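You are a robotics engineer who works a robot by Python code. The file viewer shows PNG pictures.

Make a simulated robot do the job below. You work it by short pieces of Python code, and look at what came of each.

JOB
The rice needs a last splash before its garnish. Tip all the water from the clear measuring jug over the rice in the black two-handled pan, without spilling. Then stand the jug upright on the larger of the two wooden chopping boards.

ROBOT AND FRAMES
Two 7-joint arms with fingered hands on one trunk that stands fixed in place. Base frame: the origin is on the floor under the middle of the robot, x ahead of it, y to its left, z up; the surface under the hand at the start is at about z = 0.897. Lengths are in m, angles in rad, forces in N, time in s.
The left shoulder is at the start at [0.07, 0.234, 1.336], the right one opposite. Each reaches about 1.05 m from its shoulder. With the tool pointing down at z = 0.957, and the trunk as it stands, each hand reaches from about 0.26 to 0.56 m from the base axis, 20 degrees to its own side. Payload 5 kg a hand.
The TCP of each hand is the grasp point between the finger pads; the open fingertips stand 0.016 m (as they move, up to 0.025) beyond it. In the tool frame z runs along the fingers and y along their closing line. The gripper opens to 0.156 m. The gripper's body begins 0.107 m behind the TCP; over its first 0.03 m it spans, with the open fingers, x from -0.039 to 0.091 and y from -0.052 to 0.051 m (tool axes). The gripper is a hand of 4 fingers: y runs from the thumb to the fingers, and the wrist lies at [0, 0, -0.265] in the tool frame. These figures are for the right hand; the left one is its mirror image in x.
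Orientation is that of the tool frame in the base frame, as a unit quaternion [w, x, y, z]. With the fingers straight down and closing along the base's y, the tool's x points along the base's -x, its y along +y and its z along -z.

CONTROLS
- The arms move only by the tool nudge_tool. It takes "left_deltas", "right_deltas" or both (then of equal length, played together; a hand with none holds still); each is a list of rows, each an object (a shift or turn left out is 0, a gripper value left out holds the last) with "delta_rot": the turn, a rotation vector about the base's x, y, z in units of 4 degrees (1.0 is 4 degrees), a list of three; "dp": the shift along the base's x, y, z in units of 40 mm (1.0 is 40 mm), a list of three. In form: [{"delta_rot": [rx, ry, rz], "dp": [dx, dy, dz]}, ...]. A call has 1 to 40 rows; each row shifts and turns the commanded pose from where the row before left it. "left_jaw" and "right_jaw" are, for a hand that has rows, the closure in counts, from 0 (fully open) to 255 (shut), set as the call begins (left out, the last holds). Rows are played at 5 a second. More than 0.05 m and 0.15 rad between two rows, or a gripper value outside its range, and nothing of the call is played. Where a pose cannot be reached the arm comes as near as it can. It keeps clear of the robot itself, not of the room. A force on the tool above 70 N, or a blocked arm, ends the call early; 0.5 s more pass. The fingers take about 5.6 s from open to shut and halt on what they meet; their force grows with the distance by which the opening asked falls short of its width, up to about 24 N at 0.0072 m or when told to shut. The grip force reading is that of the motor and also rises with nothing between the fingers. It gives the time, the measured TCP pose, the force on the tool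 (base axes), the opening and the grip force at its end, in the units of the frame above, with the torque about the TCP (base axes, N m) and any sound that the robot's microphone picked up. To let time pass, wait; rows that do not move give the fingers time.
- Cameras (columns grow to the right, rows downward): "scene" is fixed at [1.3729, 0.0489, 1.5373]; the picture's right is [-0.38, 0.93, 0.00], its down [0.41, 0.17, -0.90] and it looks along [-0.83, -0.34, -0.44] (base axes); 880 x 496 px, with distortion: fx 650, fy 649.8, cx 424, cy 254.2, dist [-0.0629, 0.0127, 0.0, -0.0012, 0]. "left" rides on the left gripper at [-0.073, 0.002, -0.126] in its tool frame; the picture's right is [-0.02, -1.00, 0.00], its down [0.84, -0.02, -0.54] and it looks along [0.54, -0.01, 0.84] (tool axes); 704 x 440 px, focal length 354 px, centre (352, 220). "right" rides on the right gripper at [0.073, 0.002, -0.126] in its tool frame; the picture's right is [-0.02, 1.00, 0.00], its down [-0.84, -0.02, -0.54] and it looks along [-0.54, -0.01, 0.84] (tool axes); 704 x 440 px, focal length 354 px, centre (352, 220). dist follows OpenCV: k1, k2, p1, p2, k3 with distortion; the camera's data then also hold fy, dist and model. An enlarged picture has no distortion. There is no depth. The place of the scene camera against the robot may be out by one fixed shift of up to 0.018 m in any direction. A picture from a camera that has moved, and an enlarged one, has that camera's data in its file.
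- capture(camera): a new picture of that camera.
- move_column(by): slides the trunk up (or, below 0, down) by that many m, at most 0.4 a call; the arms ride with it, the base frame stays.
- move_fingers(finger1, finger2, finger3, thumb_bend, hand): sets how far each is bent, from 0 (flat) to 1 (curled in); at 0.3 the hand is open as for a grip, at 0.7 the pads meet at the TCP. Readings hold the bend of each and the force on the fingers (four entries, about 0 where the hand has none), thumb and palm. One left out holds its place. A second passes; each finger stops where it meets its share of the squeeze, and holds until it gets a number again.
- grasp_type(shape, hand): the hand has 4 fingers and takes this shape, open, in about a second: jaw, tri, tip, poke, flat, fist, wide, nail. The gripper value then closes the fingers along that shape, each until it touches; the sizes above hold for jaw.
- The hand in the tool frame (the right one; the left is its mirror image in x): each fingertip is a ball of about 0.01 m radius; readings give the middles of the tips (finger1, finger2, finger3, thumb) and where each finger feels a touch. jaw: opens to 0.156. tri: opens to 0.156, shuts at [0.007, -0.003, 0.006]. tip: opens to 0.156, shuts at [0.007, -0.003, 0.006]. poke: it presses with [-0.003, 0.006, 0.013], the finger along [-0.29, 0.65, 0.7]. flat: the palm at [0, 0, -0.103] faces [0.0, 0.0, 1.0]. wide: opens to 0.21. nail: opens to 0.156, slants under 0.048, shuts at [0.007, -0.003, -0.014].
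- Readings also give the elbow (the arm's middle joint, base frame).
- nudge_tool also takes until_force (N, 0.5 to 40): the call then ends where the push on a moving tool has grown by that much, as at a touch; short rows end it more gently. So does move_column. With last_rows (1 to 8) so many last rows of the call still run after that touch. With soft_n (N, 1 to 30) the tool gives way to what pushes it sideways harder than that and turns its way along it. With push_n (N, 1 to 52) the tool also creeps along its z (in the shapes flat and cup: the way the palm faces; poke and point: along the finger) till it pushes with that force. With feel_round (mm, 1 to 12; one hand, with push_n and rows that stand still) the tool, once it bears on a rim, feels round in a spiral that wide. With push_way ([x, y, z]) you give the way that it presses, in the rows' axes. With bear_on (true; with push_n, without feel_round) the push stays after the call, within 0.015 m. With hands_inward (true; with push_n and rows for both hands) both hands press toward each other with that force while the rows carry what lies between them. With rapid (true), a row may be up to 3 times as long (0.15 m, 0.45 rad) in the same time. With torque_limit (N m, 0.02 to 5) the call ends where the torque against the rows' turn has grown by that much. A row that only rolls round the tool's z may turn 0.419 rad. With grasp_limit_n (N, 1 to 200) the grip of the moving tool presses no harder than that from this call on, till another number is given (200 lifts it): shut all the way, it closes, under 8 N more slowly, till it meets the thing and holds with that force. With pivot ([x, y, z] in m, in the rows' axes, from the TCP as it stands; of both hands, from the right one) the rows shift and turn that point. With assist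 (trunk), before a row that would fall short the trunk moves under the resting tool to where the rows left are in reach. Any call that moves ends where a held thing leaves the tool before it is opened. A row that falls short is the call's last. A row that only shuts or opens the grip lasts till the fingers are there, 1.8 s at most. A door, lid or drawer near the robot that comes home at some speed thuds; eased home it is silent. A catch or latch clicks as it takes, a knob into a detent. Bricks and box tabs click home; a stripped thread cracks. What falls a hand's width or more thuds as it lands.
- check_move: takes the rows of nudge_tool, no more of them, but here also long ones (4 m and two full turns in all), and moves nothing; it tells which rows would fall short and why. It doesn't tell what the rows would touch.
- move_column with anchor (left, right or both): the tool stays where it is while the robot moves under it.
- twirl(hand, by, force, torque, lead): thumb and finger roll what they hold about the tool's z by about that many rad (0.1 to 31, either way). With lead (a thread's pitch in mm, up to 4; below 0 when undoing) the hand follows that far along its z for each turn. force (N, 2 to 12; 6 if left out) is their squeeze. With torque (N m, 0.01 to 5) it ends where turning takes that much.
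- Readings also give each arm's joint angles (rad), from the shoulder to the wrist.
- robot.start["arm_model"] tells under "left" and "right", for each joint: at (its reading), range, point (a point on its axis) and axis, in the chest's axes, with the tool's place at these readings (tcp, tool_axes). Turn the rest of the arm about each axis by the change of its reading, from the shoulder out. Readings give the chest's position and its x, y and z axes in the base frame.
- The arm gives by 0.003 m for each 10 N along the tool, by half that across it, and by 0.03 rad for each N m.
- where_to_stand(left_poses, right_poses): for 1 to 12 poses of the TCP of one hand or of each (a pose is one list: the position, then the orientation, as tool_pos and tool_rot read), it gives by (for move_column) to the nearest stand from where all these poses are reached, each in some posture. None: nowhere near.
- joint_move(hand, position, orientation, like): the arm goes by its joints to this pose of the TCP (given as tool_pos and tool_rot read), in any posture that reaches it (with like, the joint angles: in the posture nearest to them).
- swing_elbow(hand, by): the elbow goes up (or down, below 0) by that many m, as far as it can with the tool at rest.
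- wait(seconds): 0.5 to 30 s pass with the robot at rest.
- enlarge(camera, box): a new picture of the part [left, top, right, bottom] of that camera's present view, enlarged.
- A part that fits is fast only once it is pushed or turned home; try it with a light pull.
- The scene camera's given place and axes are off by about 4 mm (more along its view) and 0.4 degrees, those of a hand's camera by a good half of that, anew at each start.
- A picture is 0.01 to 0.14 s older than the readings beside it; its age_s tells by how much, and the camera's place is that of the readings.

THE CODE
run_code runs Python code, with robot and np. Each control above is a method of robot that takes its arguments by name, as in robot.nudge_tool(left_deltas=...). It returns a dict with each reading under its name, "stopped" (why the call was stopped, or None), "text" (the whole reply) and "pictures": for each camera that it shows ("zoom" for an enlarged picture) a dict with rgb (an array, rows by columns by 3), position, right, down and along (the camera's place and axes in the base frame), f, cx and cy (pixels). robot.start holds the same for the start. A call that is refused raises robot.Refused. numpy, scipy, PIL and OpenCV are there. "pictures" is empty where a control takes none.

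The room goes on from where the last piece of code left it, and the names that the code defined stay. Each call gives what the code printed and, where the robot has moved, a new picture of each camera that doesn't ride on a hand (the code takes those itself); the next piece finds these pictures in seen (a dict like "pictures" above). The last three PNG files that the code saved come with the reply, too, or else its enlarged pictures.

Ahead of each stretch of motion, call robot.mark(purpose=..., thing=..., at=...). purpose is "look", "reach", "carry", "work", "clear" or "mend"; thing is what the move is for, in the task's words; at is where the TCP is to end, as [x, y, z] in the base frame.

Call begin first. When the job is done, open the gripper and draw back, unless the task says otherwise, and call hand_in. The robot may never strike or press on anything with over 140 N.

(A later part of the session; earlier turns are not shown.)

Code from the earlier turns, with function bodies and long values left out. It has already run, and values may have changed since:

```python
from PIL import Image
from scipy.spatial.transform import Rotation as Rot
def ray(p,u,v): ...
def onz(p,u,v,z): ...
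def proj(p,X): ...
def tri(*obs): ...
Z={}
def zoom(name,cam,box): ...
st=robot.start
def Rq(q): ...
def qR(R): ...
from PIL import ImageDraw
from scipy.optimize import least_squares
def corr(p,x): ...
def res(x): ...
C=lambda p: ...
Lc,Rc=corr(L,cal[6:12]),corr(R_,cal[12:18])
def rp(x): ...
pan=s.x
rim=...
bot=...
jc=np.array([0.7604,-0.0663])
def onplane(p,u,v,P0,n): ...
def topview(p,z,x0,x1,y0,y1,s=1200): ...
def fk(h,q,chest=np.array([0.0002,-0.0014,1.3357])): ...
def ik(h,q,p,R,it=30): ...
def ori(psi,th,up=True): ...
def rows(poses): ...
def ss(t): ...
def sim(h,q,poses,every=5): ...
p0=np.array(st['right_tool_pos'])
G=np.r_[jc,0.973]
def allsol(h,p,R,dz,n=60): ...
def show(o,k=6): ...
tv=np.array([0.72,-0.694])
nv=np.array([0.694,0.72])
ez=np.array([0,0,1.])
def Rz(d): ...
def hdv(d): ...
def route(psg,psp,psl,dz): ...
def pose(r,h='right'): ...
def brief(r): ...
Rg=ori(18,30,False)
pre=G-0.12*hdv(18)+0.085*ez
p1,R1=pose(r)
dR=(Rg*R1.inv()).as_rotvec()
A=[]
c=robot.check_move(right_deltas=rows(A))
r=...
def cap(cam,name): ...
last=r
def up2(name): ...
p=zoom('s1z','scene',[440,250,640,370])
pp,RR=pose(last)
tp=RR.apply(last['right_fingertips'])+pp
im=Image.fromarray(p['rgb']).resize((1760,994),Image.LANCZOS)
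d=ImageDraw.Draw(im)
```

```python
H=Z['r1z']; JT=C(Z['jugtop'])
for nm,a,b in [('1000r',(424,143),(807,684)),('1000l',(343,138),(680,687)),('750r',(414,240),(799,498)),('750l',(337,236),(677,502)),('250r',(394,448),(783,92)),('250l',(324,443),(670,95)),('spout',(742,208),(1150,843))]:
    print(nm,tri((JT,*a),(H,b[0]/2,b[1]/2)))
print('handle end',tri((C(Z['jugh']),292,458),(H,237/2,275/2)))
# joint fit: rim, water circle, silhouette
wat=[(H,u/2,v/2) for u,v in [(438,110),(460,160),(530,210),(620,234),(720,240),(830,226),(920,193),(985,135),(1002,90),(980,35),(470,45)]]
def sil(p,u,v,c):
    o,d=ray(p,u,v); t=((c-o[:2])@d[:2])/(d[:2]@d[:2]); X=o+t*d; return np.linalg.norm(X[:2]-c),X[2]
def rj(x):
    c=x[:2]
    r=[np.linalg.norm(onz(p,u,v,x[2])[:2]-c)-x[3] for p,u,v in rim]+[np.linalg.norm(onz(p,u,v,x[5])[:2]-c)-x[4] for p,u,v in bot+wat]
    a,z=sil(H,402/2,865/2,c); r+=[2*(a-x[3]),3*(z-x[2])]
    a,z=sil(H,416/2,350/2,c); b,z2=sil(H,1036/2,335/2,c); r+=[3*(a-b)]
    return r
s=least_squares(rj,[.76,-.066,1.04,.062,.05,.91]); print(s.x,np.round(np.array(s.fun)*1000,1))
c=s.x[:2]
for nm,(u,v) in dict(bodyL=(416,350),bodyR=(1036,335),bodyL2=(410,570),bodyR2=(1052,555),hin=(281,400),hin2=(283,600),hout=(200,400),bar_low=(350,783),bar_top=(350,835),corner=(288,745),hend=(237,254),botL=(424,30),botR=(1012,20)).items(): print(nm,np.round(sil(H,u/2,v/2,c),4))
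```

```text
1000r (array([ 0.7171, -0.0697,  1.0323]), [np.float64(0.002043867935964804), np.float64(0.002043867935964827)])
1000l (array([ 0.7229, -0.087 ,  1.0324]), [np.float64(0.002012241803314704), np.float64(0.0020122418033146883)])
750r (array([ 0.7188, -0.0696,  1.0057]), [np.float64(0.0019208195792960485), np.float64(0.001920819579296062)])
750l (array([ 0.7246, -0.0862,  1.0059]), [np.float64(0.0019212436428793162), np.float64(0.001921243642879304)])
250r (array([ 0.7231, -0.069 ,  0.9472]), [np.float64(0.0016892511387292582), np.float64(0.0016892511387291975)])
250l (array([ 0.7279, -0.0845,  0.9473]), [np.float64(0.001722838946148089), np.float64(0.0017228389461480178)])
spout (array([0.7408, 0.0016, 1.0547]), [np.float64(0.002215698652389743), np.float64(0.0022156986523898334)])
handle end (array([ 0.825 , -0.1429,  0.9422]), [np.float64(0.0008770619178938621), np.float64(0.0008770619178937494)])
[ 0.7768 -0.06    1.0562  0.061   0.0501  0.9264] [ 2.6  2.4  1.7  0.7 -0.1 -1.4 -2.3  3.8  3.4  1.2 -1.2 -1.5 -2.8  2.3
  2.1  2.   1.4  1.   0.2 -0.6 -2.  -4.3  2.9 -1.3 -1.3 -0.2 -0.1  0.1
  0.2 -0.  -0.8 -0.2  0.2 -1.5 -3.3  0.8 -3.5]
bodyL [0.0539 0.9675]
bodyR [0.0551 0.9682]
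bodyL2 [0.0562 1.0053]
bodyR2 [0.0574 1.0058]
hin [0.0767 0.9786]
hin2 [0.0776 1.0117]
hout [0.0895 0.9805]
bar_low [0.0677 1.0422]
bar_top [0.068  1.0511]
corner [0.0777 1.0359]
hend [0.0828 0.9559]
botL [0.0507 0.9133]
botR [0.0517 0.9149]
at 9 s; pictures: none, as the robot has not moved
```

```python
p=Z['r1']; im=Image.fromarray((255*(p['rgb']/255.)**0.6).astype(np.uint8)).resize((1760,1100),Image.LANCZOS); d=ImageDraw.Draw(im)
for X in tp:
    v=X-p['position']; D=np.linalg.norm(v); v/=D; a=np.cross(v,ez); a/=np.linalg.norm(a); b=np.cross(v,a)
    uv=proj(p,[X+0.01*(np.cos(t)*a+np.sin(t)*b) for t in np.linspace(0,2*np.pi,40)])*2.5
    d.line([tuple(x) for x in uv],fill='red')
im.save('r1o.png')
print('lens',proj(C(Z['s1z']),p['position'])*2)
def route2(start,c,psg,psp,psl,saz=120,amax=112):
    Rg=ori(psg,30,False); G=np.r_[c,0.988]-0.005*hdv(psg); lip=np.r_[c,1.055]+0.072*hdv(saz); lipT=Rg.inv().apply(lip-G)
    K=[start,(G,Rg),(G+0.13*ez,Rg)]
    sa=saz+psp-psg
    for a,zl in [(0,1.185),(25,1.16),(50,1.115),(75,1.06),(90,1.045),(amax,1.045)]:
        R=Rot.from_rotvec(hdv(sa+90)*np.radians(a))*Rz(psp-psg)*Rg
        K.append((np.r_[pan[:2],zl]-0.02*hdv(sa)-R.apply(lipT),R))
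    K+=K[-2:-7:-1]
    Pl=np.array([.295,-.678,1.034]); Rl=ori(psl,30,False)
    K+=[(Pl+0.08*ez,Rl),(Pl,Rl),(Pl-0.12*hdv(psl)+0.07*ez,Rl)]
    return K
for psp in [5,18,30,40,50]:
    for psl in [-10,-25,-35]:
        r=robot.check_move(right_deltas=rows(route2(pose(last),np.array([.777,-.061]),19,psp,psl))); print(psp,psl,r['text'].split('\nright fingertips')[0][:300])
```

```text
lens [[763.1998 267.4516]]
5 -10 every row is in reach
5 -25 right hand would fall short: row 16 (row 16: the arm would meet the robot's body; short by 0.058 m and 0.0 rad; another posture of the arm reaches the last pose; with assist the robot looks for a place from which the rows are in reach)
5 -35 right hand would fall short: row 16 (row 16: the arm would meet the robot's body; short by 0.034 m and 0.0 rad; another posture of the arm reaches the last pose; with assist the robot looks for a place from which the rows are in reach)
18 -10 every row is in reach
18 -25 every row is in reach
18 -35 right hand would fall short: row 16 (row 16: the arm would meet the robot's body; short by 0.02 m and 0.0 rad; another posture of the arm reaches the last pose; with assist the robot looks for a place from which the rows are in reach)
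30 -10 every row is in reach
30 -25 every row is in reach
30 -35 right hand would fall short: row 16 (row 16: the arm would meet the robot's body; short by 0.022 m and 0.0 rad; another posture of the arm reaches the last pose; with assist the robot looks for a place from which the rows are in reach)
40 -10 every row is in reach
40 -25 every row is in reach
40 -35 right hand would fall short: row 16 (row 16: the arm would meet the robot's body; short by 0.023 m and 0.0 rad; another posture of the arm reaches the last pose; with assist the robot looks for a place from which the rows are in reach)
50 -10 every row is in reach
50 -25 every row is in reach
50 -35 right hand would fall short: row 16 (row 16: the arm would meet the robot's body; short by 0.022 m and 0.0 rad; another posture of the arm reaches the last pose; with assist the robot looks for a place from which the rows are in reach)
at 9 s; pictures: scene, r1o.png
```

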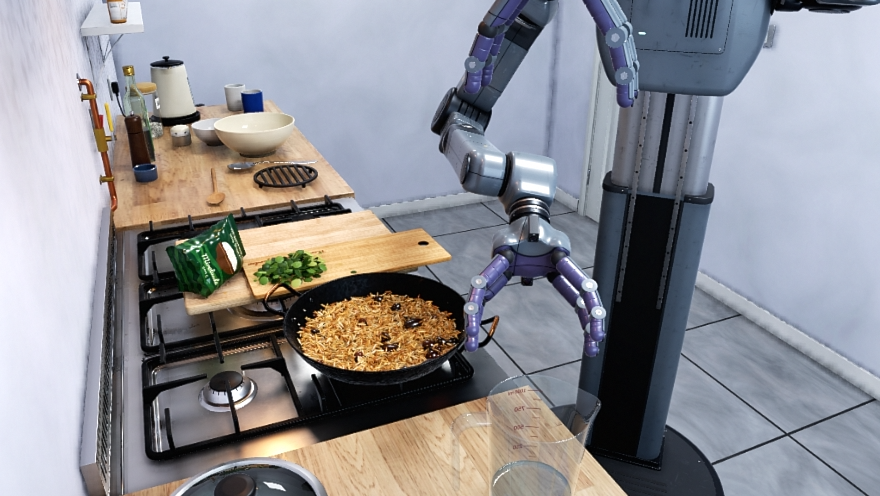

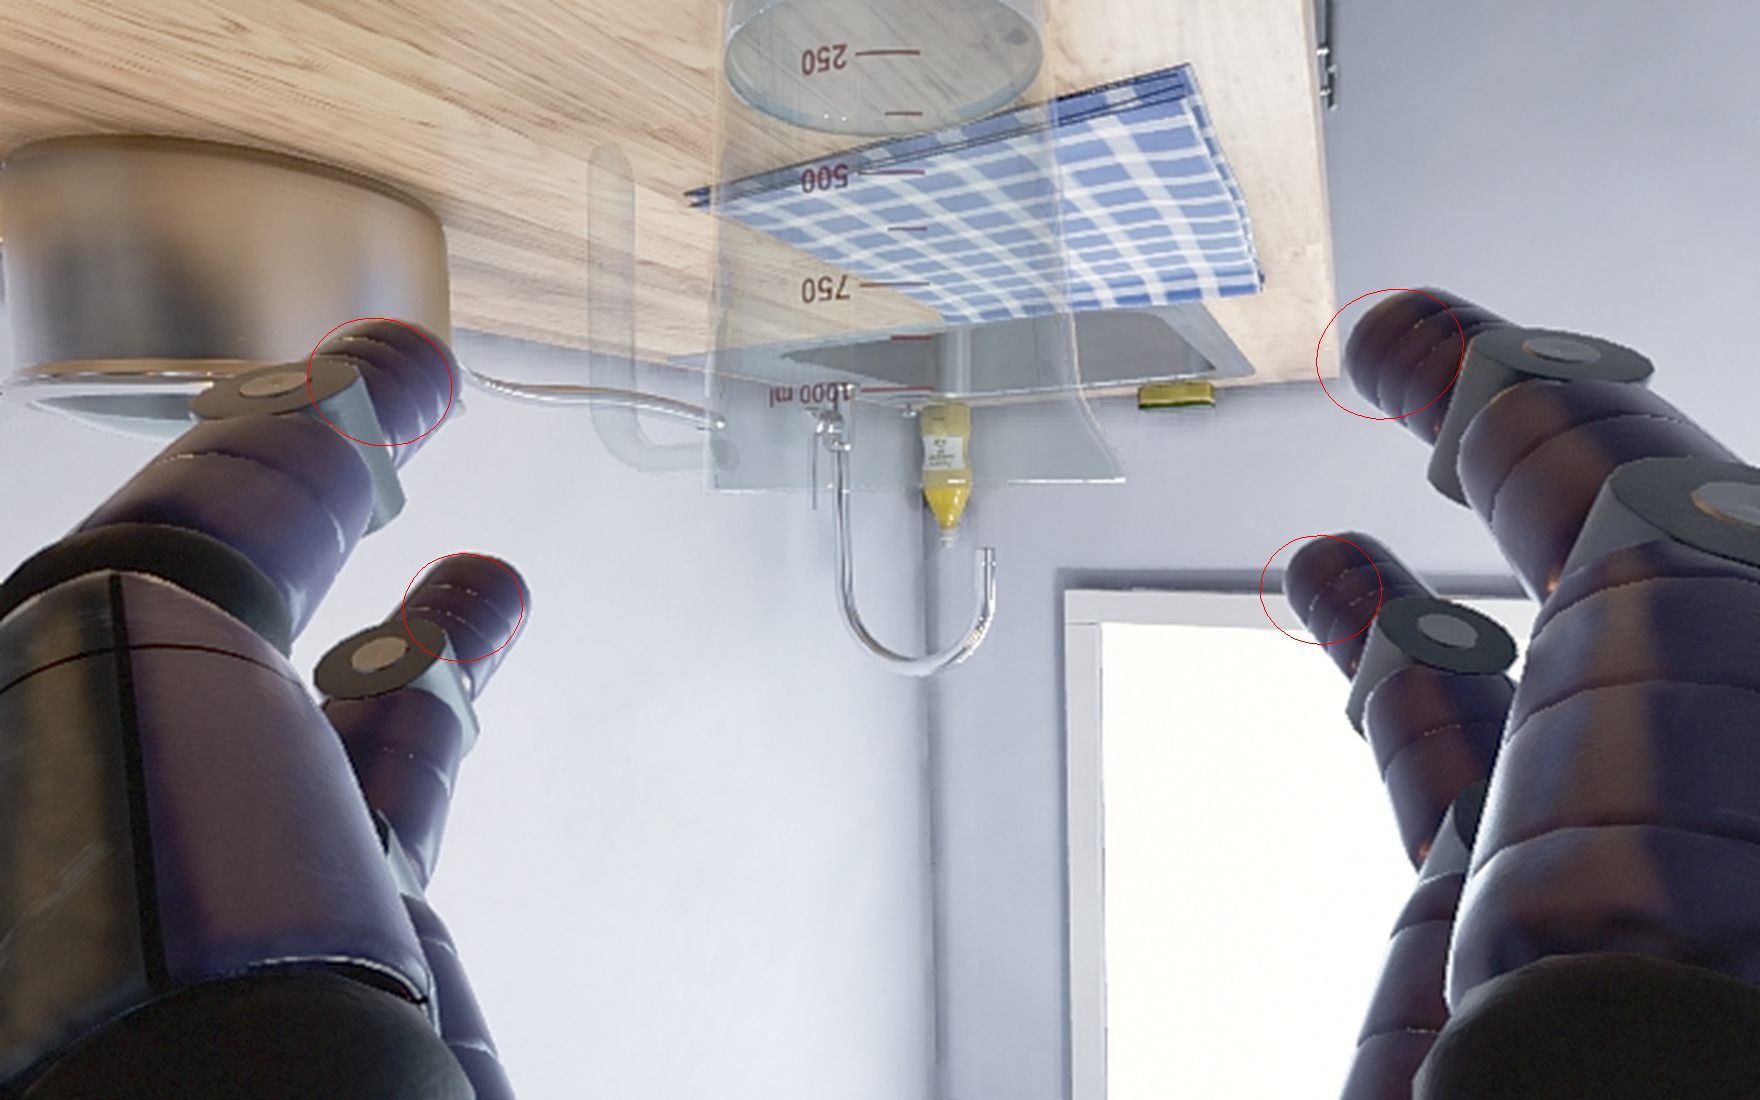

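```python
jc=np.array([0.7772,-0.0626]); psg=18
G=np.r_[jc,0.987]-0.004*hdv(psg); Rg=ori(psg,30,False)
def line(a,b,n):
    dR=(b[1]*a[1].inv()).as_rotvec()
    return [(a[0]+(b[0]-a[0])*ss(t),Rot.from_rotvec(dR*ss(t))*a[1]) for t in np.linspace(0,1,n+1)]
print('aimed',pre,'got',pose(last)[0],np.degrees((pose(last)[1]*Rg.inv()).as_rotvec()))
robot.mark(purpose='reach',thing='clear measuring jug',at=[float(v) for v in G])
last=robot.nudge_tool(right_deltas=rows(line(pose(last),(G,Rg),13)),right_jaw=48); brief(last); print(G)
cap('right','r2'); zoom('s2z','scene',[420,340,660,496]); up2('s2z')
```

```text
aimed [ 0.6463 -0.1034  1.058 ] got [ 0.6454 -0.1032  1.062 ] [ 0.1814 -0.1084 -0.1051]
stopped None
time 12.1
right_tool_pos [0.7719, -0.0634, 0.9858]
right_tool_rot [0.495, -0.134, 0.855, 0.079]
right_wrist_force [0.3, -0.8, -0.2]
right_torque [-0.01, 0.03, 0.03]
right_finger_gap 0.1247
right_grip_force 0.0
right_finger forces [0.0, 0.0, 0.0, 0.0, 0.0, 0.0]
right_fingertips [[0.022, 0.0732, 0.0067], [-0.0225, 0.0733, 0.006], [-0.0221, -0.0732, 0.0061], [0.0214, -0.0721, 0.0071]]
right_joint angles [0.243, 0.332, -0.435, 1.447, -2.836, 0.494, 1.679]
right_elbow [0.1821, -0.3352, 1.1686]
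left_tool_pos [0.6063, -0.1143, 1.3803]
chest position [0.0001, -0.0001, 1.4864]
[("right joints allow a turn about the tool's z of", [1.396, -4.712])]
[ 0.7734 -0.0638  0.987 ]
s2z (497, 880, 3) {'position': array([1.3729, 0.0489, 1.5373]), 'right': array([-0.3789,  0.9255,  0.    ]), 'down': array([ 0.4109,  0.1682, -0.896 ]), 'along': array([-0.8292, -0.3395, -0.444 ]), 'f': 2017.3, 'cx': 73.0, 'cy': -266.8, 'age_s': 0.042}
at 12 s; pictures: scene, r2.png, s2z.png
```

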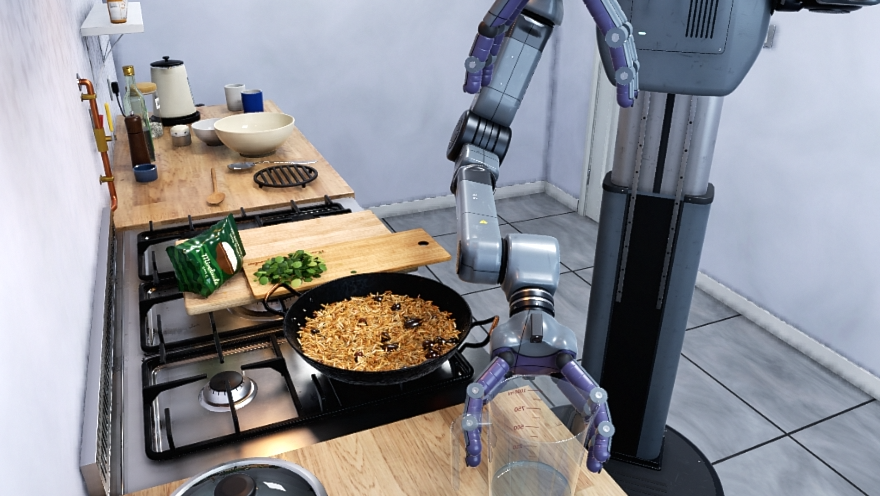

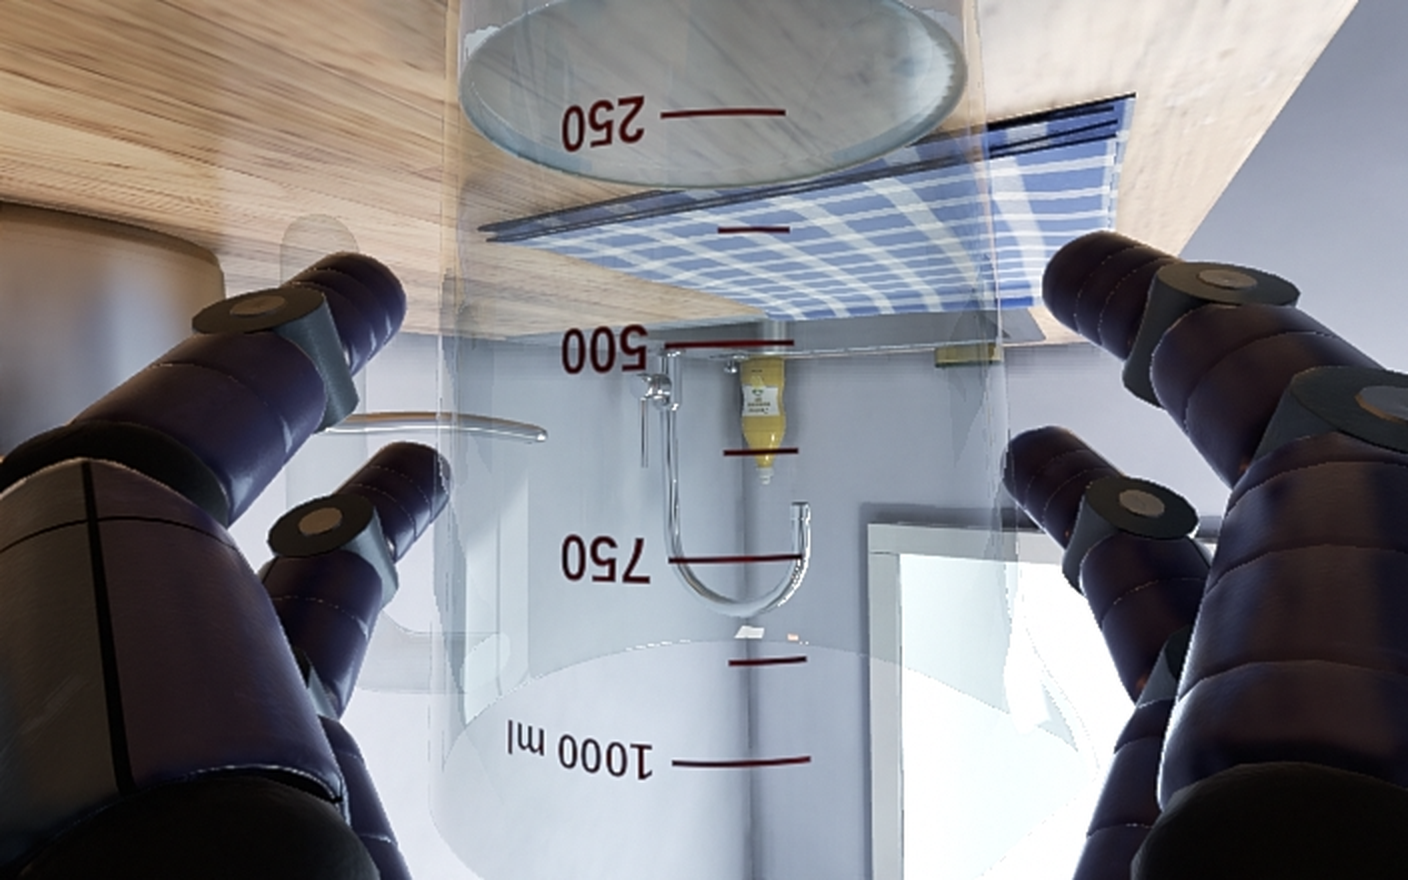

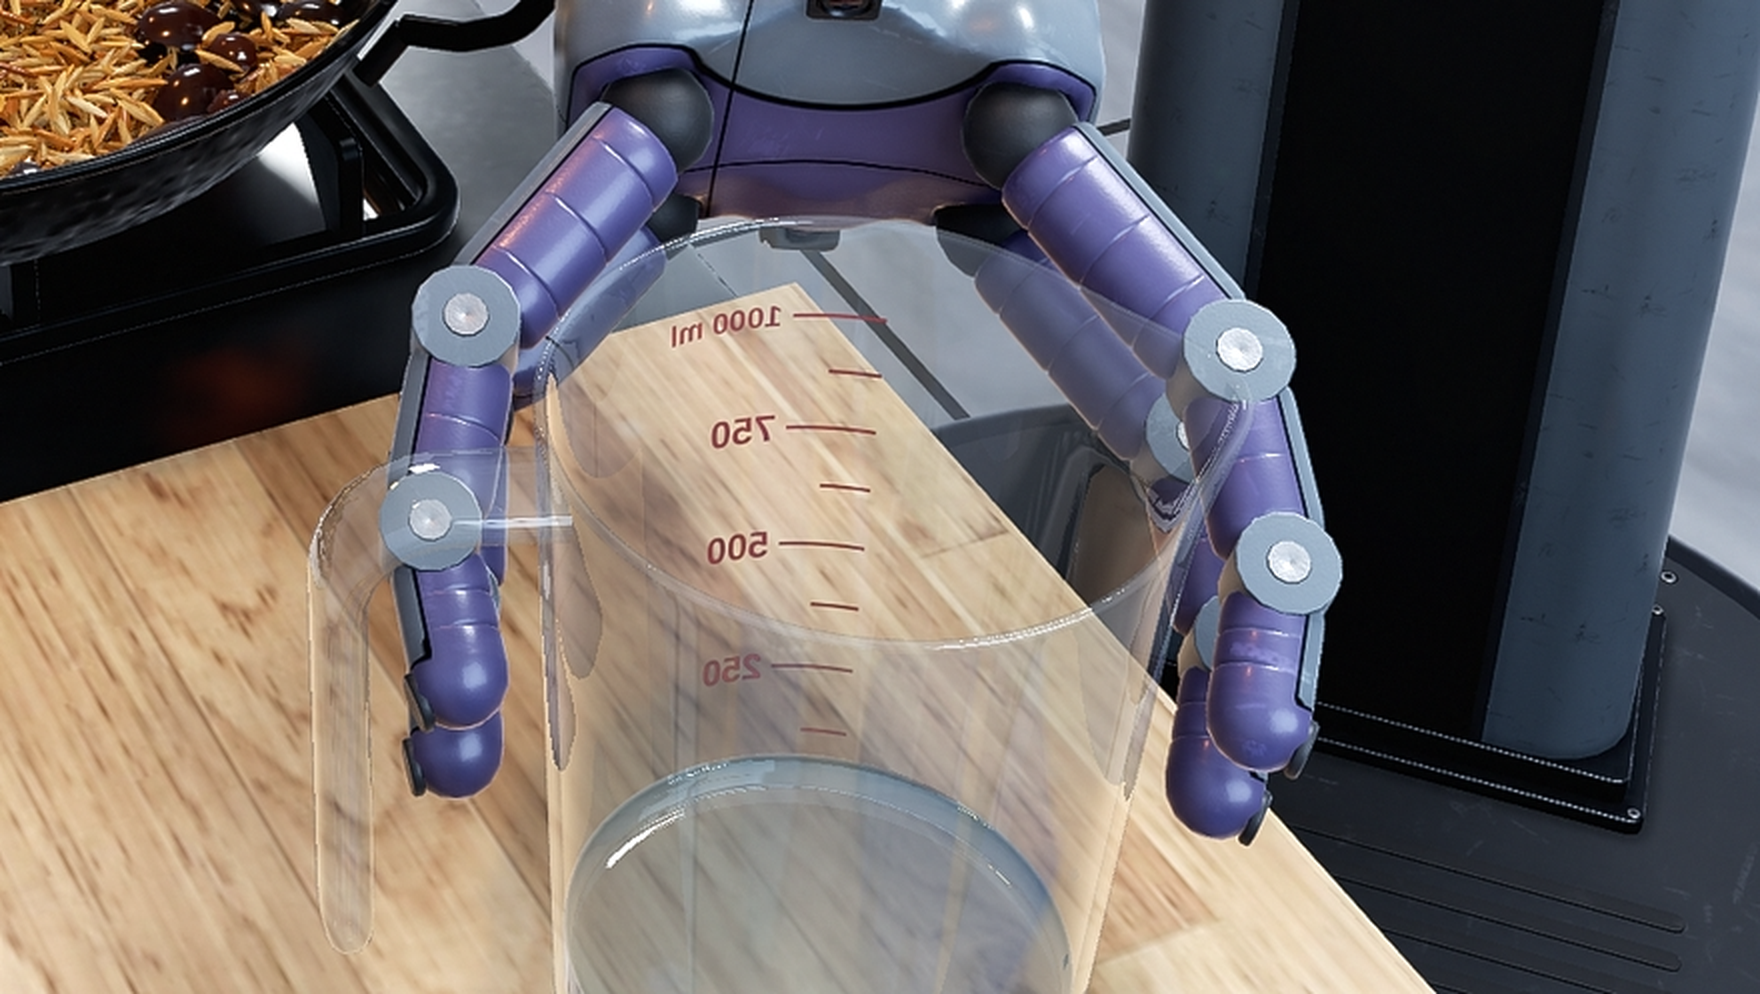

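```python
last=robot.nudge_tool(right_deltas=[{},{},{}],right_jaw=255,grasp_limit_n=22); brief(last); print(last['text'].split('right_tool_pos')[1])
cap('right','r3'); zoom('s3z','scene',[420,340,660,496])
```

```text
stopped None
time 14.1
right_tool_pos [0.7717, -0.0631, 0.9857]
right_tool_rot [0.494, -0.135, 0.855, 0.08]
right_wrist_force [-0.8, 1.0, 0.2]
right_torque [-0.03, 0.08, -0.02]
right_finger_gap 0.1029
right_grip_force 22.1
right_finger forces [19.7, 19.9, 20.5, 0.0, 18.3, 0.0]
right_fingertips [[0.0221, 0.061, 0.0062], [-0.0215, 0.0588, 0.0059], [-0.0224, -0.0622, 0.0062], [0.0219, -0.0622, 0.0061]]
right_joint angles [0.243, 0.33, -0.435, 1.447, -2.836, 0.497, 1.679]
right_elbow [0.1785, -0.3336, 1.1681]
left_tool_pos [0.6062, -0.1143, 1.3804]
chest position [-0.0, -0.0001, 1.4864]
[('left_mean force', [-0.16, 0.04, 0.09]), ('right_mean force', [0.14, 0.41, -0.02]), ('right_touch', [[0.0206, 0.0546, 0.006], [-0.0207, 0.0552, 0.0029], [-0.0216, -0.0571, 0.0026], [0.0218, -0.0554, 0.0055]]), ("right joints allow a turn about the tool's z of", [1.396, -4.712])]
: [0.7717, -0.0631, 0.9857]
right_tool_rot: [0.494, -0.135, 0.855, 0.08]
right_wrist_force: [-0.8, 1.0, 0.2]
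right_mean force: [0.14, 0.41, -0.02]
right_torque: [-0.03, 0.08, -0.02]
right_finger_gap: 0.1029
right_grip_force: 22.1
right_shape: jaw
right_bend: [0.44, 0.44, 0.43, 0.44]
right_finger forces: [19.7, 19.9, 20.5, 0.0, 18.3, 0.0]
right_fingertips: [[0.0221, 0.061, 0.0062], [-0.0215, 0.0588, 0.0059], [-0.0224, -0.0622, 0.0062], [0.0219, -0.0622, 0.0061]]
right_touch: [[0.0206, 0.0546, 0.006], [-0.0207, 0.0552, 0.0029], [-0.0216, -0.0571, 0.0026], [0.0218, -0.0554, 0.0055]]
right_joint angles: [0.243, 0.33, -0.435, 1.447, -2.836, 0.497, 1.679]
right_elbow: [0.1785, -0.3336, 1.1681]
right joints allow a turn about the tool's z of: [1.396, -4.712]
trunk travel left (down, up): [-0.872, 0.068]
chest position: [-0.0, -0.0001, 1.4864]
chest axes: [[1.0, 0.0, -0.0002], [0.0, 1.0, 0.0001], [0.0002, -0.0001, 1.0]]
s3z (497, 880, 3) {'position': array([1.3729, 0.0489, 1.5373]), 'right': array([-0.3789,  0.9255,  0.    ]), 'down': array([ 0.4109,  0.1682, -0.896 ]), 'along': array([-0.8292, -0.3395, -0.444 ]), 'f': 2017.3, 'cx': 73.0, 'cy': -266.8, 'age_s': 0.017}
at 14 s; pictures: scene, r3.png, s3z.png
```

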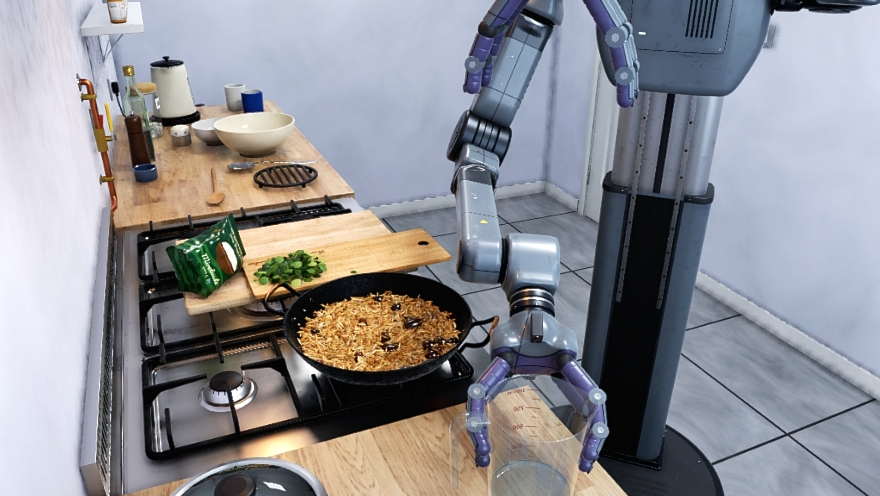

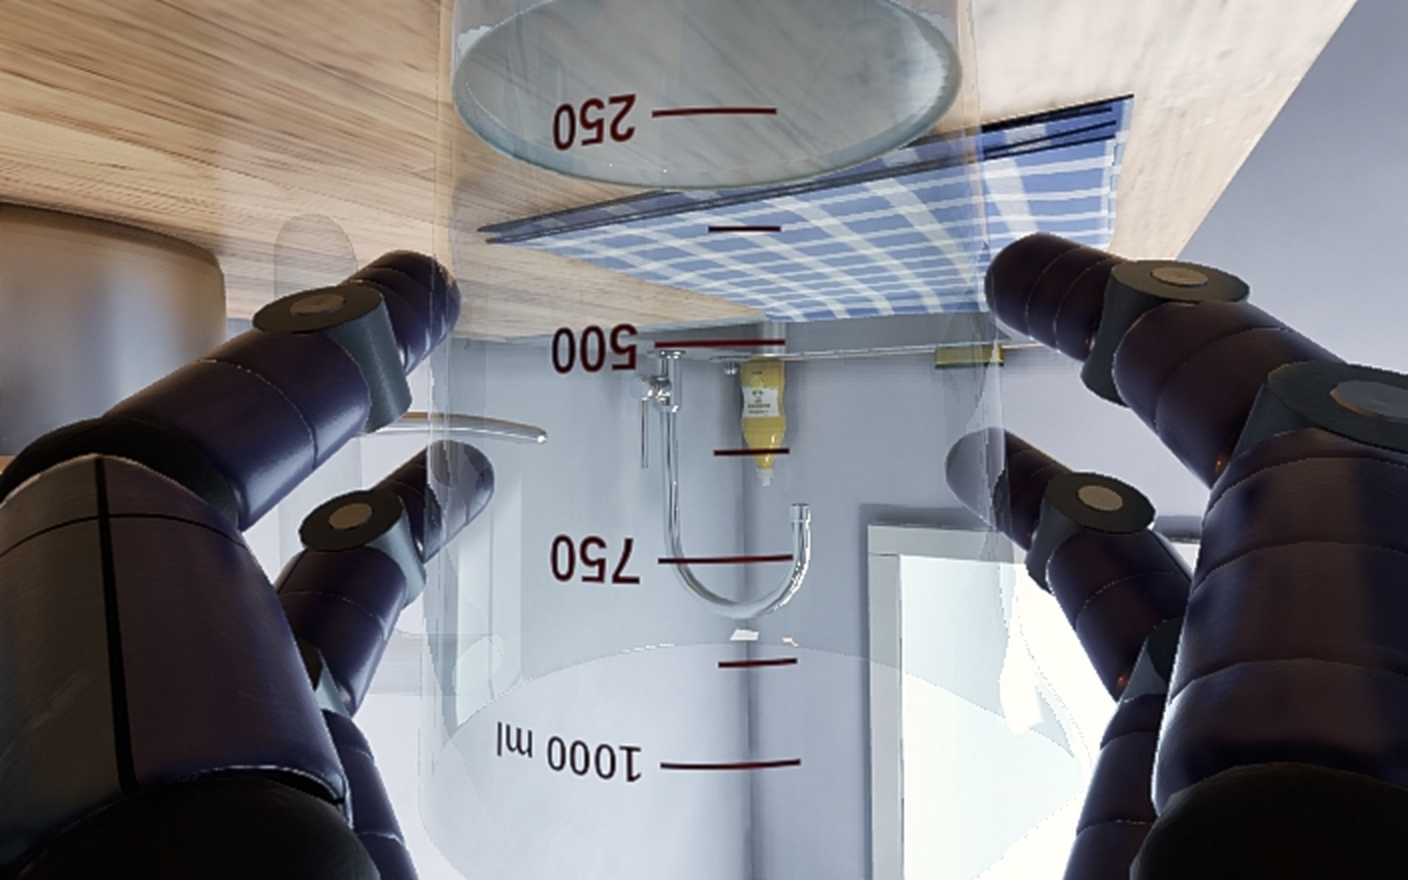

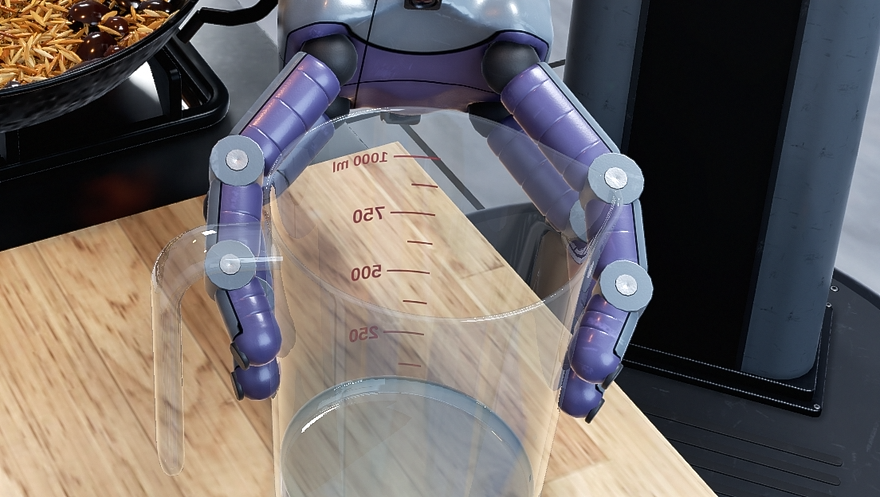

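```python
Gp,GR=pose(last); jc=np.array([0.7774,-0.0634]); saz=120.
lipT=GR.inv().apply(np.r_[jc,1.055]+0.072*hdv(saz)-Gp); botT=GR.inv().apply(np.r_[jc,0.910]-Gp); axT=GR.inv().apply(ez)
dyaw=4.; sa=saz+dyaw; Lxy=pan[:2]-0.015*hdv(sa)[:2]
def T(a):
    ar=np.radians(a); h=1.028+0.145*np.cos(ar)-0.021*np.sin(ar)
    zl=0.008*np.logaddexp(h/0.008,1.04/0.008)
    R=Rot.from_rotvec(hdv(sa+90)*ar)*Rz(dyaw)*GR
    return np.r_[Lxy,zl]-R.apply(lipT),R
A=[]
for t in np.linspace(0,1,35):
    a=45*ss((t-.55)/.45); p,R=T(a); sx=ss((t-.18)/.74); sz=ss(t/.38)
    A.append((Gp+(p-Gp)*np.array([sx,sx,sz]),Rz(-dyaw*(1-sx))*R))
B=[T(a) for a in [60,75,90,100,110]]
print(np.round([a[0] for a in A[::3]+B],3))
c=robot.check_move(right_deltas=rows(A+B)); print(c['text'])
if c['text'].startswith('every'):
    robot.mark(purpose='carry',thing='clear measuring jug',at=[float(v) for v in A[-1][0]])
    last=robot.nudge_tool(right_deltas=rows(A)); brief(last); print(A[-1][0],np.degrees((pose(last)[1]*A[-1][1].inv()).as_rotvec()))
    cap('right','r4'); zoom('s4z','scene',[150,110,620,400]); up2('s4z')
```

```text
[[ 0.772 -0.063  0.986]
 [ 0.772 -0.063  1.002]
 [ 0.772 -0.063  1.038]
 [ 0.766 -0.077  1.078]
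 [ 0.751 -0.115  1.102]
 [ 0.729 -0.169  1.104]
 [ 0.703 -0.234  1.104]
 [ 0.678 -0.301  1.106]
 [ 0.658 -0.368  1.112]
 [ 0.646 -0.424  1.117]
 [ 0.639 -0.455  1.117]
 [ 0.638 -0.459  1.116]
 [ 0.636 -0.456  1.107]
 [ 0.631 -0.448  1.097]
 [ 0.622 -0.435  1.109]
 [ 0.615 -0.425  1.12 ]
 [ 0.607 -0.412  1.128]]
every row is in reach
right fingertips at the last pose, as now bent (base frame): [[0.637, -0.444, 1.079], [0.634, -0.401, 1.071], [0.589, -0.381, 1.184], [0.593, -0.424, 1.191]]
stopped None
time 21.5
right_tool_pos [0.6391, -0.4614, 1.1161]
right_tool_rot [0.583, -0.328, 0.711, -0.217]
right_wrist_force [-0.2, -0.7, -2.5]
right_torque [0.03, 0.02, 0.0]
right_finger_gap 0.1024
right_grip_force 22.0
right_finger forces [20.3, 19.7, 20.2, 0.0, 18.3, 0.0]
right_fingertips [[0.0221, 0.061, 0.0062], [-0.0215, 0.0588, 0.0059], [-0.0224, -0.0622, 0.0062], [0.0219, -0.0622, 0.0061]]
right_joint angles [-0.654, 1.037, 0.274, 1.792, -2.278, -0.08, 0.955]
right_elbow [-0.0085, -0.5417, 1.3295]
left_tool_pos [0.6066, -0.1153, 1.3804]
chest position [0.0008, 0.0001, 1.4858]
[('right_touch', [[0.0213, 0.0553, 0.0056], [-0.0215, 0.0556, 0.0023], [-0.0211, -0.0571, 0.0032], [0.022, -0.0549, 0.0049]]), ("right joints allow a turn about the tool's z of", [2.443, -4.538])]
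[ 0.6383 -0.459   1.1154] [-0.1084 -0.0736 -0.1993]
s4z (497, 880, 3) {'position': array([1.3729, 0.0489, 1.5373]), 'right': array([-0.3789,  0.9255,  0.    ]), 'down': array([ 0.4109,  0.1682, -0.896 ]), 'along': array([-0.8292, -0.3395, -0.444 ]), 'f': 1100.3, 'cx': 507.2, 'cy': 247.2, 'age_s': 0.03}
at 21 s; pictures: scene, r4.png, s4z.png
```

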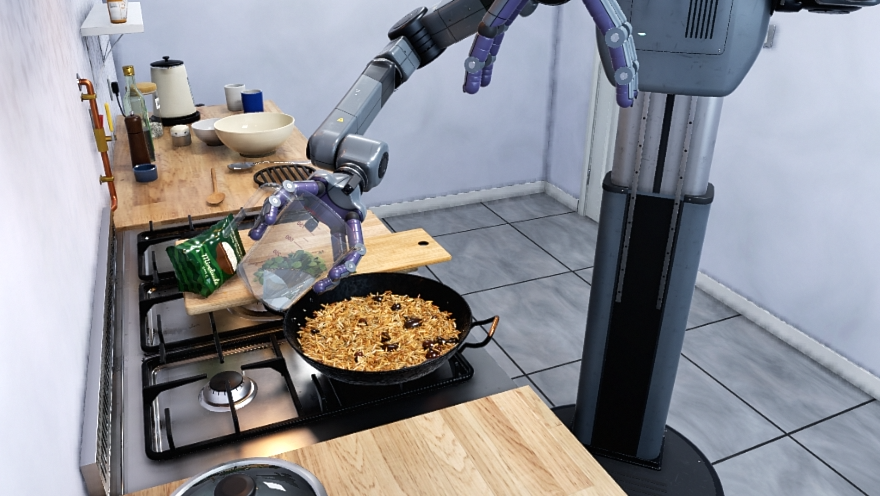

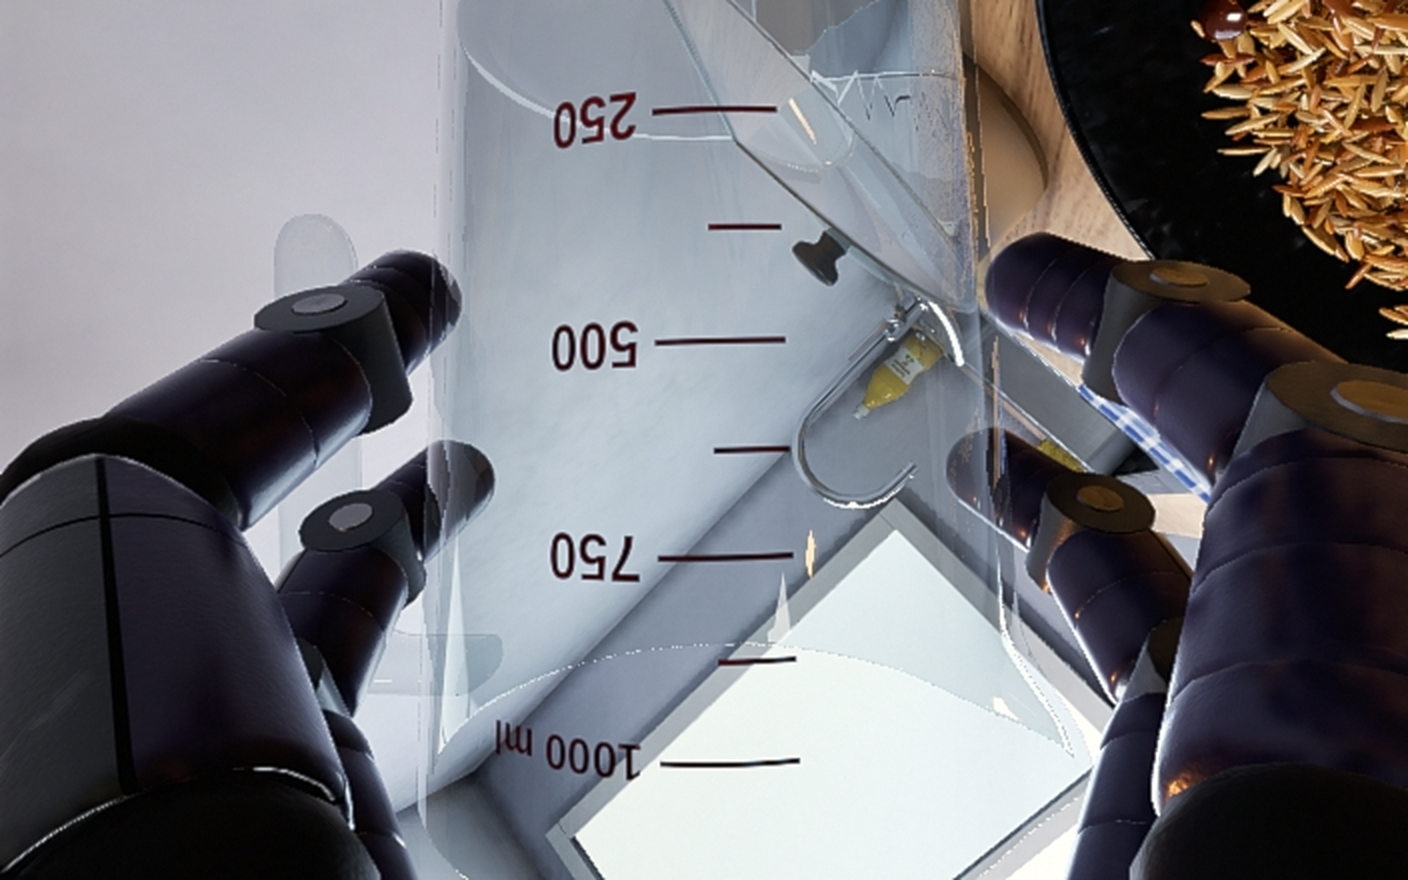

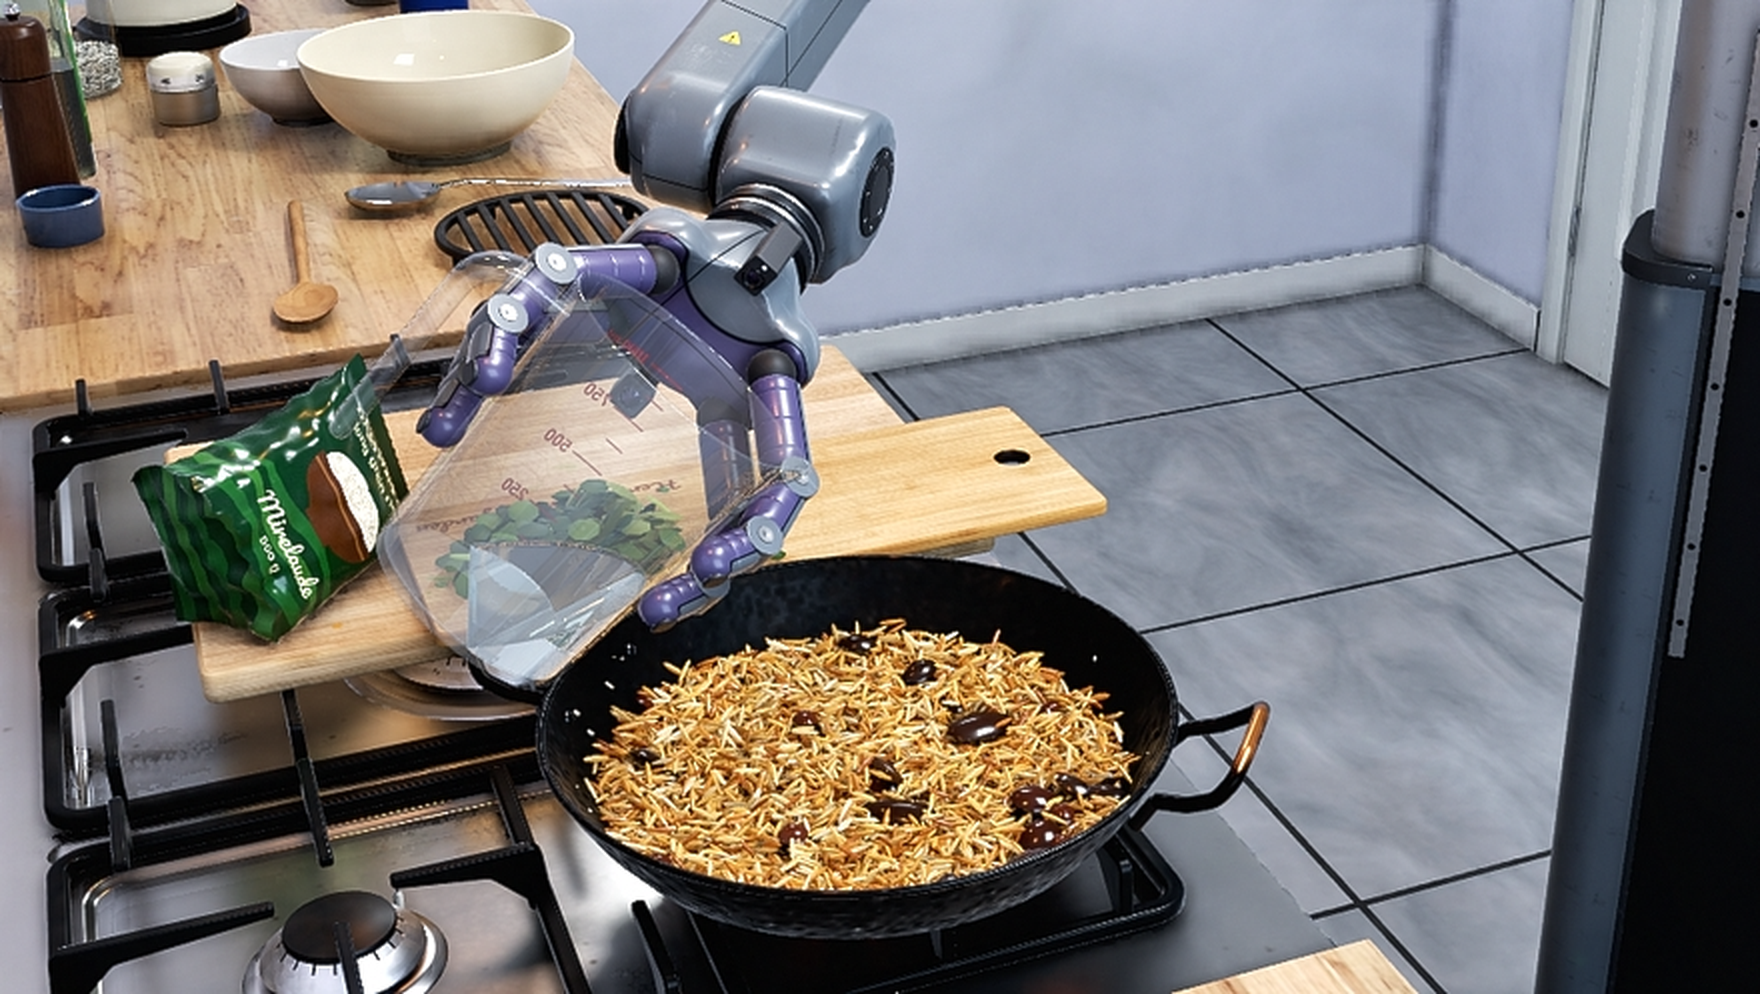

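```python
pp,RR=pose(last); print('lip',pp+RR.apply(lipT),proj(C(Z['s4z']),pp+RR.apply(lipT))*2)
q=np.array(last['right_joint angles']); dzv=np.array([0,0,.1505])
for a in np.arange(45,113,2.5):
    p,R=T(a); q,e=ik('right',q,p-dzv,R); _,_,pts,axs=fk('right',q); w=pts[5]+dzv; j=axs[5]*(-1)
    if a in (45,60,75,90,100,105,110): print(a,np.round(q,2),'wrist',np.round(w,3),'side',np.round(j,2),'low %.3f'%(w[2]+min(0.108*j[2],-0.05*j[2])-0.045*np.sqrt(1-j[2]**2)),'elb',np.round(pts[3]+dzv,2),'knuckle',np.round(p+R.apply([-.022,.085,-.06]),3),'palm',np.round(p+R.apply([-.03,.056,-.15]),3))
o=allsol('right',*T(108),.1505,120); o=o[(o[:,5]<0)&(o[:,4]<0)]; o=o[np.argsort(o[:,9])]
for r_ in o[::2]:
    _,_,pts,axs=fk('right',r_[:7]); print(np.round(r_,2),np.round(-axs[5],2))
```

```text
lip [ 0.5887 -0.3775  1.1162] [[813.1937 468.7016]]
45.0 [-0.66  1.04  0.27  1.79 -2.28 -0.09  0.96] wrist [ 0.381 -0.48   1.176] side [ 0.12 -0.98  0.17] low 1.123 elb [-0.01 -0.54  1.33] knuckle [ 0.564 -0.389  1.086] palm [ 0.484 -0.41   1.132]
60.0 [-0.57  0.88  0.22  1.76 -2.46 -0.19  0.76] wrist [ 0.373 -0.468  1.133] side [ 0.06 -0.98  0.2 ] low 1.079 elb [-0.02 -0.51  1.28] knuckle [ 0.568 -0.396  1.053] palm [ 0.482 -0.408  1.09 ]
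75.0 [-0.51  0.75  0.18  1.69 -2.62 -0.36  0.58] wrist [ 0.367 -0.458  1.086] side [ 0.03 -0.97  0.25] low 1.030 elb [-0.03 -0.48  1.25] knuckle [ 0.572 -0.402  1.022] palm [ 0.481 -0.407  1.048]
90.0 [-0.49  0.67  0.19  1.66 -2.75 -0.5   0.42] wrist [ 0.363 -0.451  1.062] side [ 0.   -0.95  0.3 ] low 1.004 elb [-0.03 -0.46  1.23] knuckle [ 0.576 -0.407  1.018] palm [ 0.482 -0.408  1.031]
100.0 [-0.48  0.63  0.19  1.65 -2.82 -0.6   0.31] wrist [ 0.361 -0.449  1.051] side [-0.   -0.94  0.34] low 0.991 elb [-0.03 -0.45  1.22] knuckle [ 0.578 -0.41   1.021] palm [ 0.483 -0.41   1.025]
105.0 [-0.47  0.63  0.18  1.63 -2.83 -0.66  0.24] wrist [ 0.361 -0.449  1.045] side [ 0.   -0.94  0.34] low 0.986 elb [-0.03 -0.45  1.22] knuckle [ 0.579 -0.411  1.023] palm [ 0.484 -0.411  1.023]
110.0 [-0.46  0.64  0.17  1.62 -2.83 -0.72  0.17] wrist [ 0.36  -0.448  1.039] side [ 0.01 -0.94  0.35] low 0.980 elb [-0.03 -0.45  1.22] knuckle [ 0.58  -0.413  1.026] palm [ 0.485 -0.412  1.02 ]
[-0.47  0.63  0.17  1.62 -2.83 -0.69  0.2  -0.03 -0.45  1.22  0.03] [ 0.01 -0.94  0.34]
[-0.47  0.63  0.17  1.62 -2.83 -0.69  0.2  -0.03 -0.45  1.22  0.03] [ 0.01 -0.94  0.34]
[-0.46  0.73  0.08  1.59 -2.65 -0.74  0.08 -0.02 -0.47  1.24  0.22] [ 0.05 -0.97  0.24]
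[-0.06  1.23 -0.77  1.51 -1.88 -1.13 -0.27  0.09 -0.56  1.35  0.88] [ 0.16 -0.98 -0.09]
[ 0.32  1.3  -1.25  1.5  -1.73 -1.24 -0.3   0.12 -0.56  1.37  0.77] [ 0.17 -0.98 -0.11]
[ 0.92  1.29 -1.97  1.5  -1.55 -1.37 -0.31  0.16 -0.56  1.4   0.59] [ 0.17 -0.98 -0.12]
[ 1.15  1.25 -2.26  1.5  -1.47 -1.44 -0.3   0.19 -0.56  1.41  0.3 ] [ 0.17 -0.98 -0.12]
[ 1.34  1.17 -2.54  1.51 -1.36 -1.52 -0.29  0.21 -0.55  1.43  0.03] [ 0.17 -0.98 -0.11]
[ 1.34  1.17 -2.54  1.51 -1.36 -1.52 -0.29  0.21 -0.55  1.43  0.03] [ 0.17 -0.98 -0.11]
[ 1.34  1.17 -2.54  1.51 -1.36 -1.52 -0.29  0.21 -0.55  1.43  0.03] [ 0.17 -0.98 -0.11]
at 21 s; pictures: none, as the robot has not moved
```

```python
from scipy.interpolate import PchipInterpolator
def T2(a):
    p,R=T(a); return p+ez*(0.026*ss((a-72)/42)),R
al=PchipInterpolator([-1,0,8,22,31,32],[45,45,69,89,108,108])(np.arange(32))
p_,R_0=pose(last); e=p_-T2(45)[0]
A=[(T2(a)[0]+e*(1-ss(i/8)),T2(a)[1]) for i,a in enumerate(al)]
rw=rows(A)+[{}]*8
c=robot.check_move(right_deltas=rw); print(c['text'])
if c['text'].startswith('every'):
    robot.mark(purpose='work',thing='water from the clear measuring jug over the rice in the black two-handled pan',at=[float(v) for v in A[-1][0]])
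    last=robot.nudge_tool(right_deltas=rw); brief(last); print(A[-1][0],np.degrees((pose(last)[1]*A[-1][1].inv()).as_rotvec()))
    cap('right','r5'); zoom('s5z','scene',[230,180,530,390]); up2('s5z')
```

```text
every row is in reach
right fingertips at the last pose, as now bent (base frame): [[0.637, -0.443, 1.1], [0.633, -0.399, 1.094], [0.591, -0.383, 1.208], [0.595, -0.426, 1.213]]
stopped None
time 29.3
right_tool_pos [0.6086, -0.4146, 1.1507]
right_tool_rot [-0.563, 0.469, -0.344, 0.587]
right_wrist_force [-0.5, 0.0, -1.4]
right_torque [0.0, -0.02, 0.01]
right_finger_gap 0.1024
right_grip_force 22.4
right_finger forces [20.2, 19.9, 20.1, 0.0, 18.4, 0.0]
right_fingertips [[0.0221, 0.061, 0.0062], [-0.0215, 0.0588, 0.0059], [-0.0224, -0.0622, 0.0062], [0.0219, -0.0622, 0.0061]]
right_joint angles [-0.497, 0.85, 0.04, 1.637, -2.445, -0.757, -0.037]
right_elbow [-0.0117, -0.4998, 1.2677]
left_tool_pos [0.6064, -0.1152, 1.3805]
chest position [0.0008, -0.0008, 1.4868]
[('left_mean force', [-0.21, 0.04, 0.07]), ('right_mean force', [-0.23, 0.14, -1.21]), ('right_touch', [[0.0215, 0.0551, 0.0063], [-0.0212, 0.055, 0.0031], [-0.0209, -0.0571, 0.0027], [0.0226, -0.0553, 0.0052]]), ("right joints allow a turn about the tool's z of", [3.142, -3.142])]
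[ 0.6086 -0.415   1.1515] [ 0.206   0.018  -0.0603]
s5z (497, 880, 3) {'position': array([1.3729, 0.0489, 1.5373]), 'right': array([-0.3789,  0.9255,  0.    ]), 'down': array([ 0.4109,  0.1682, -0.896 ]), 'along': array([-0.8292, -0.3395, -0.444 ]), 'f': 1529.1, 'cx': 544.3, 'cy': 175.4, 'age_s': 0.044}
at 29 s; pictures: scene, r5.png, s5z.png
```

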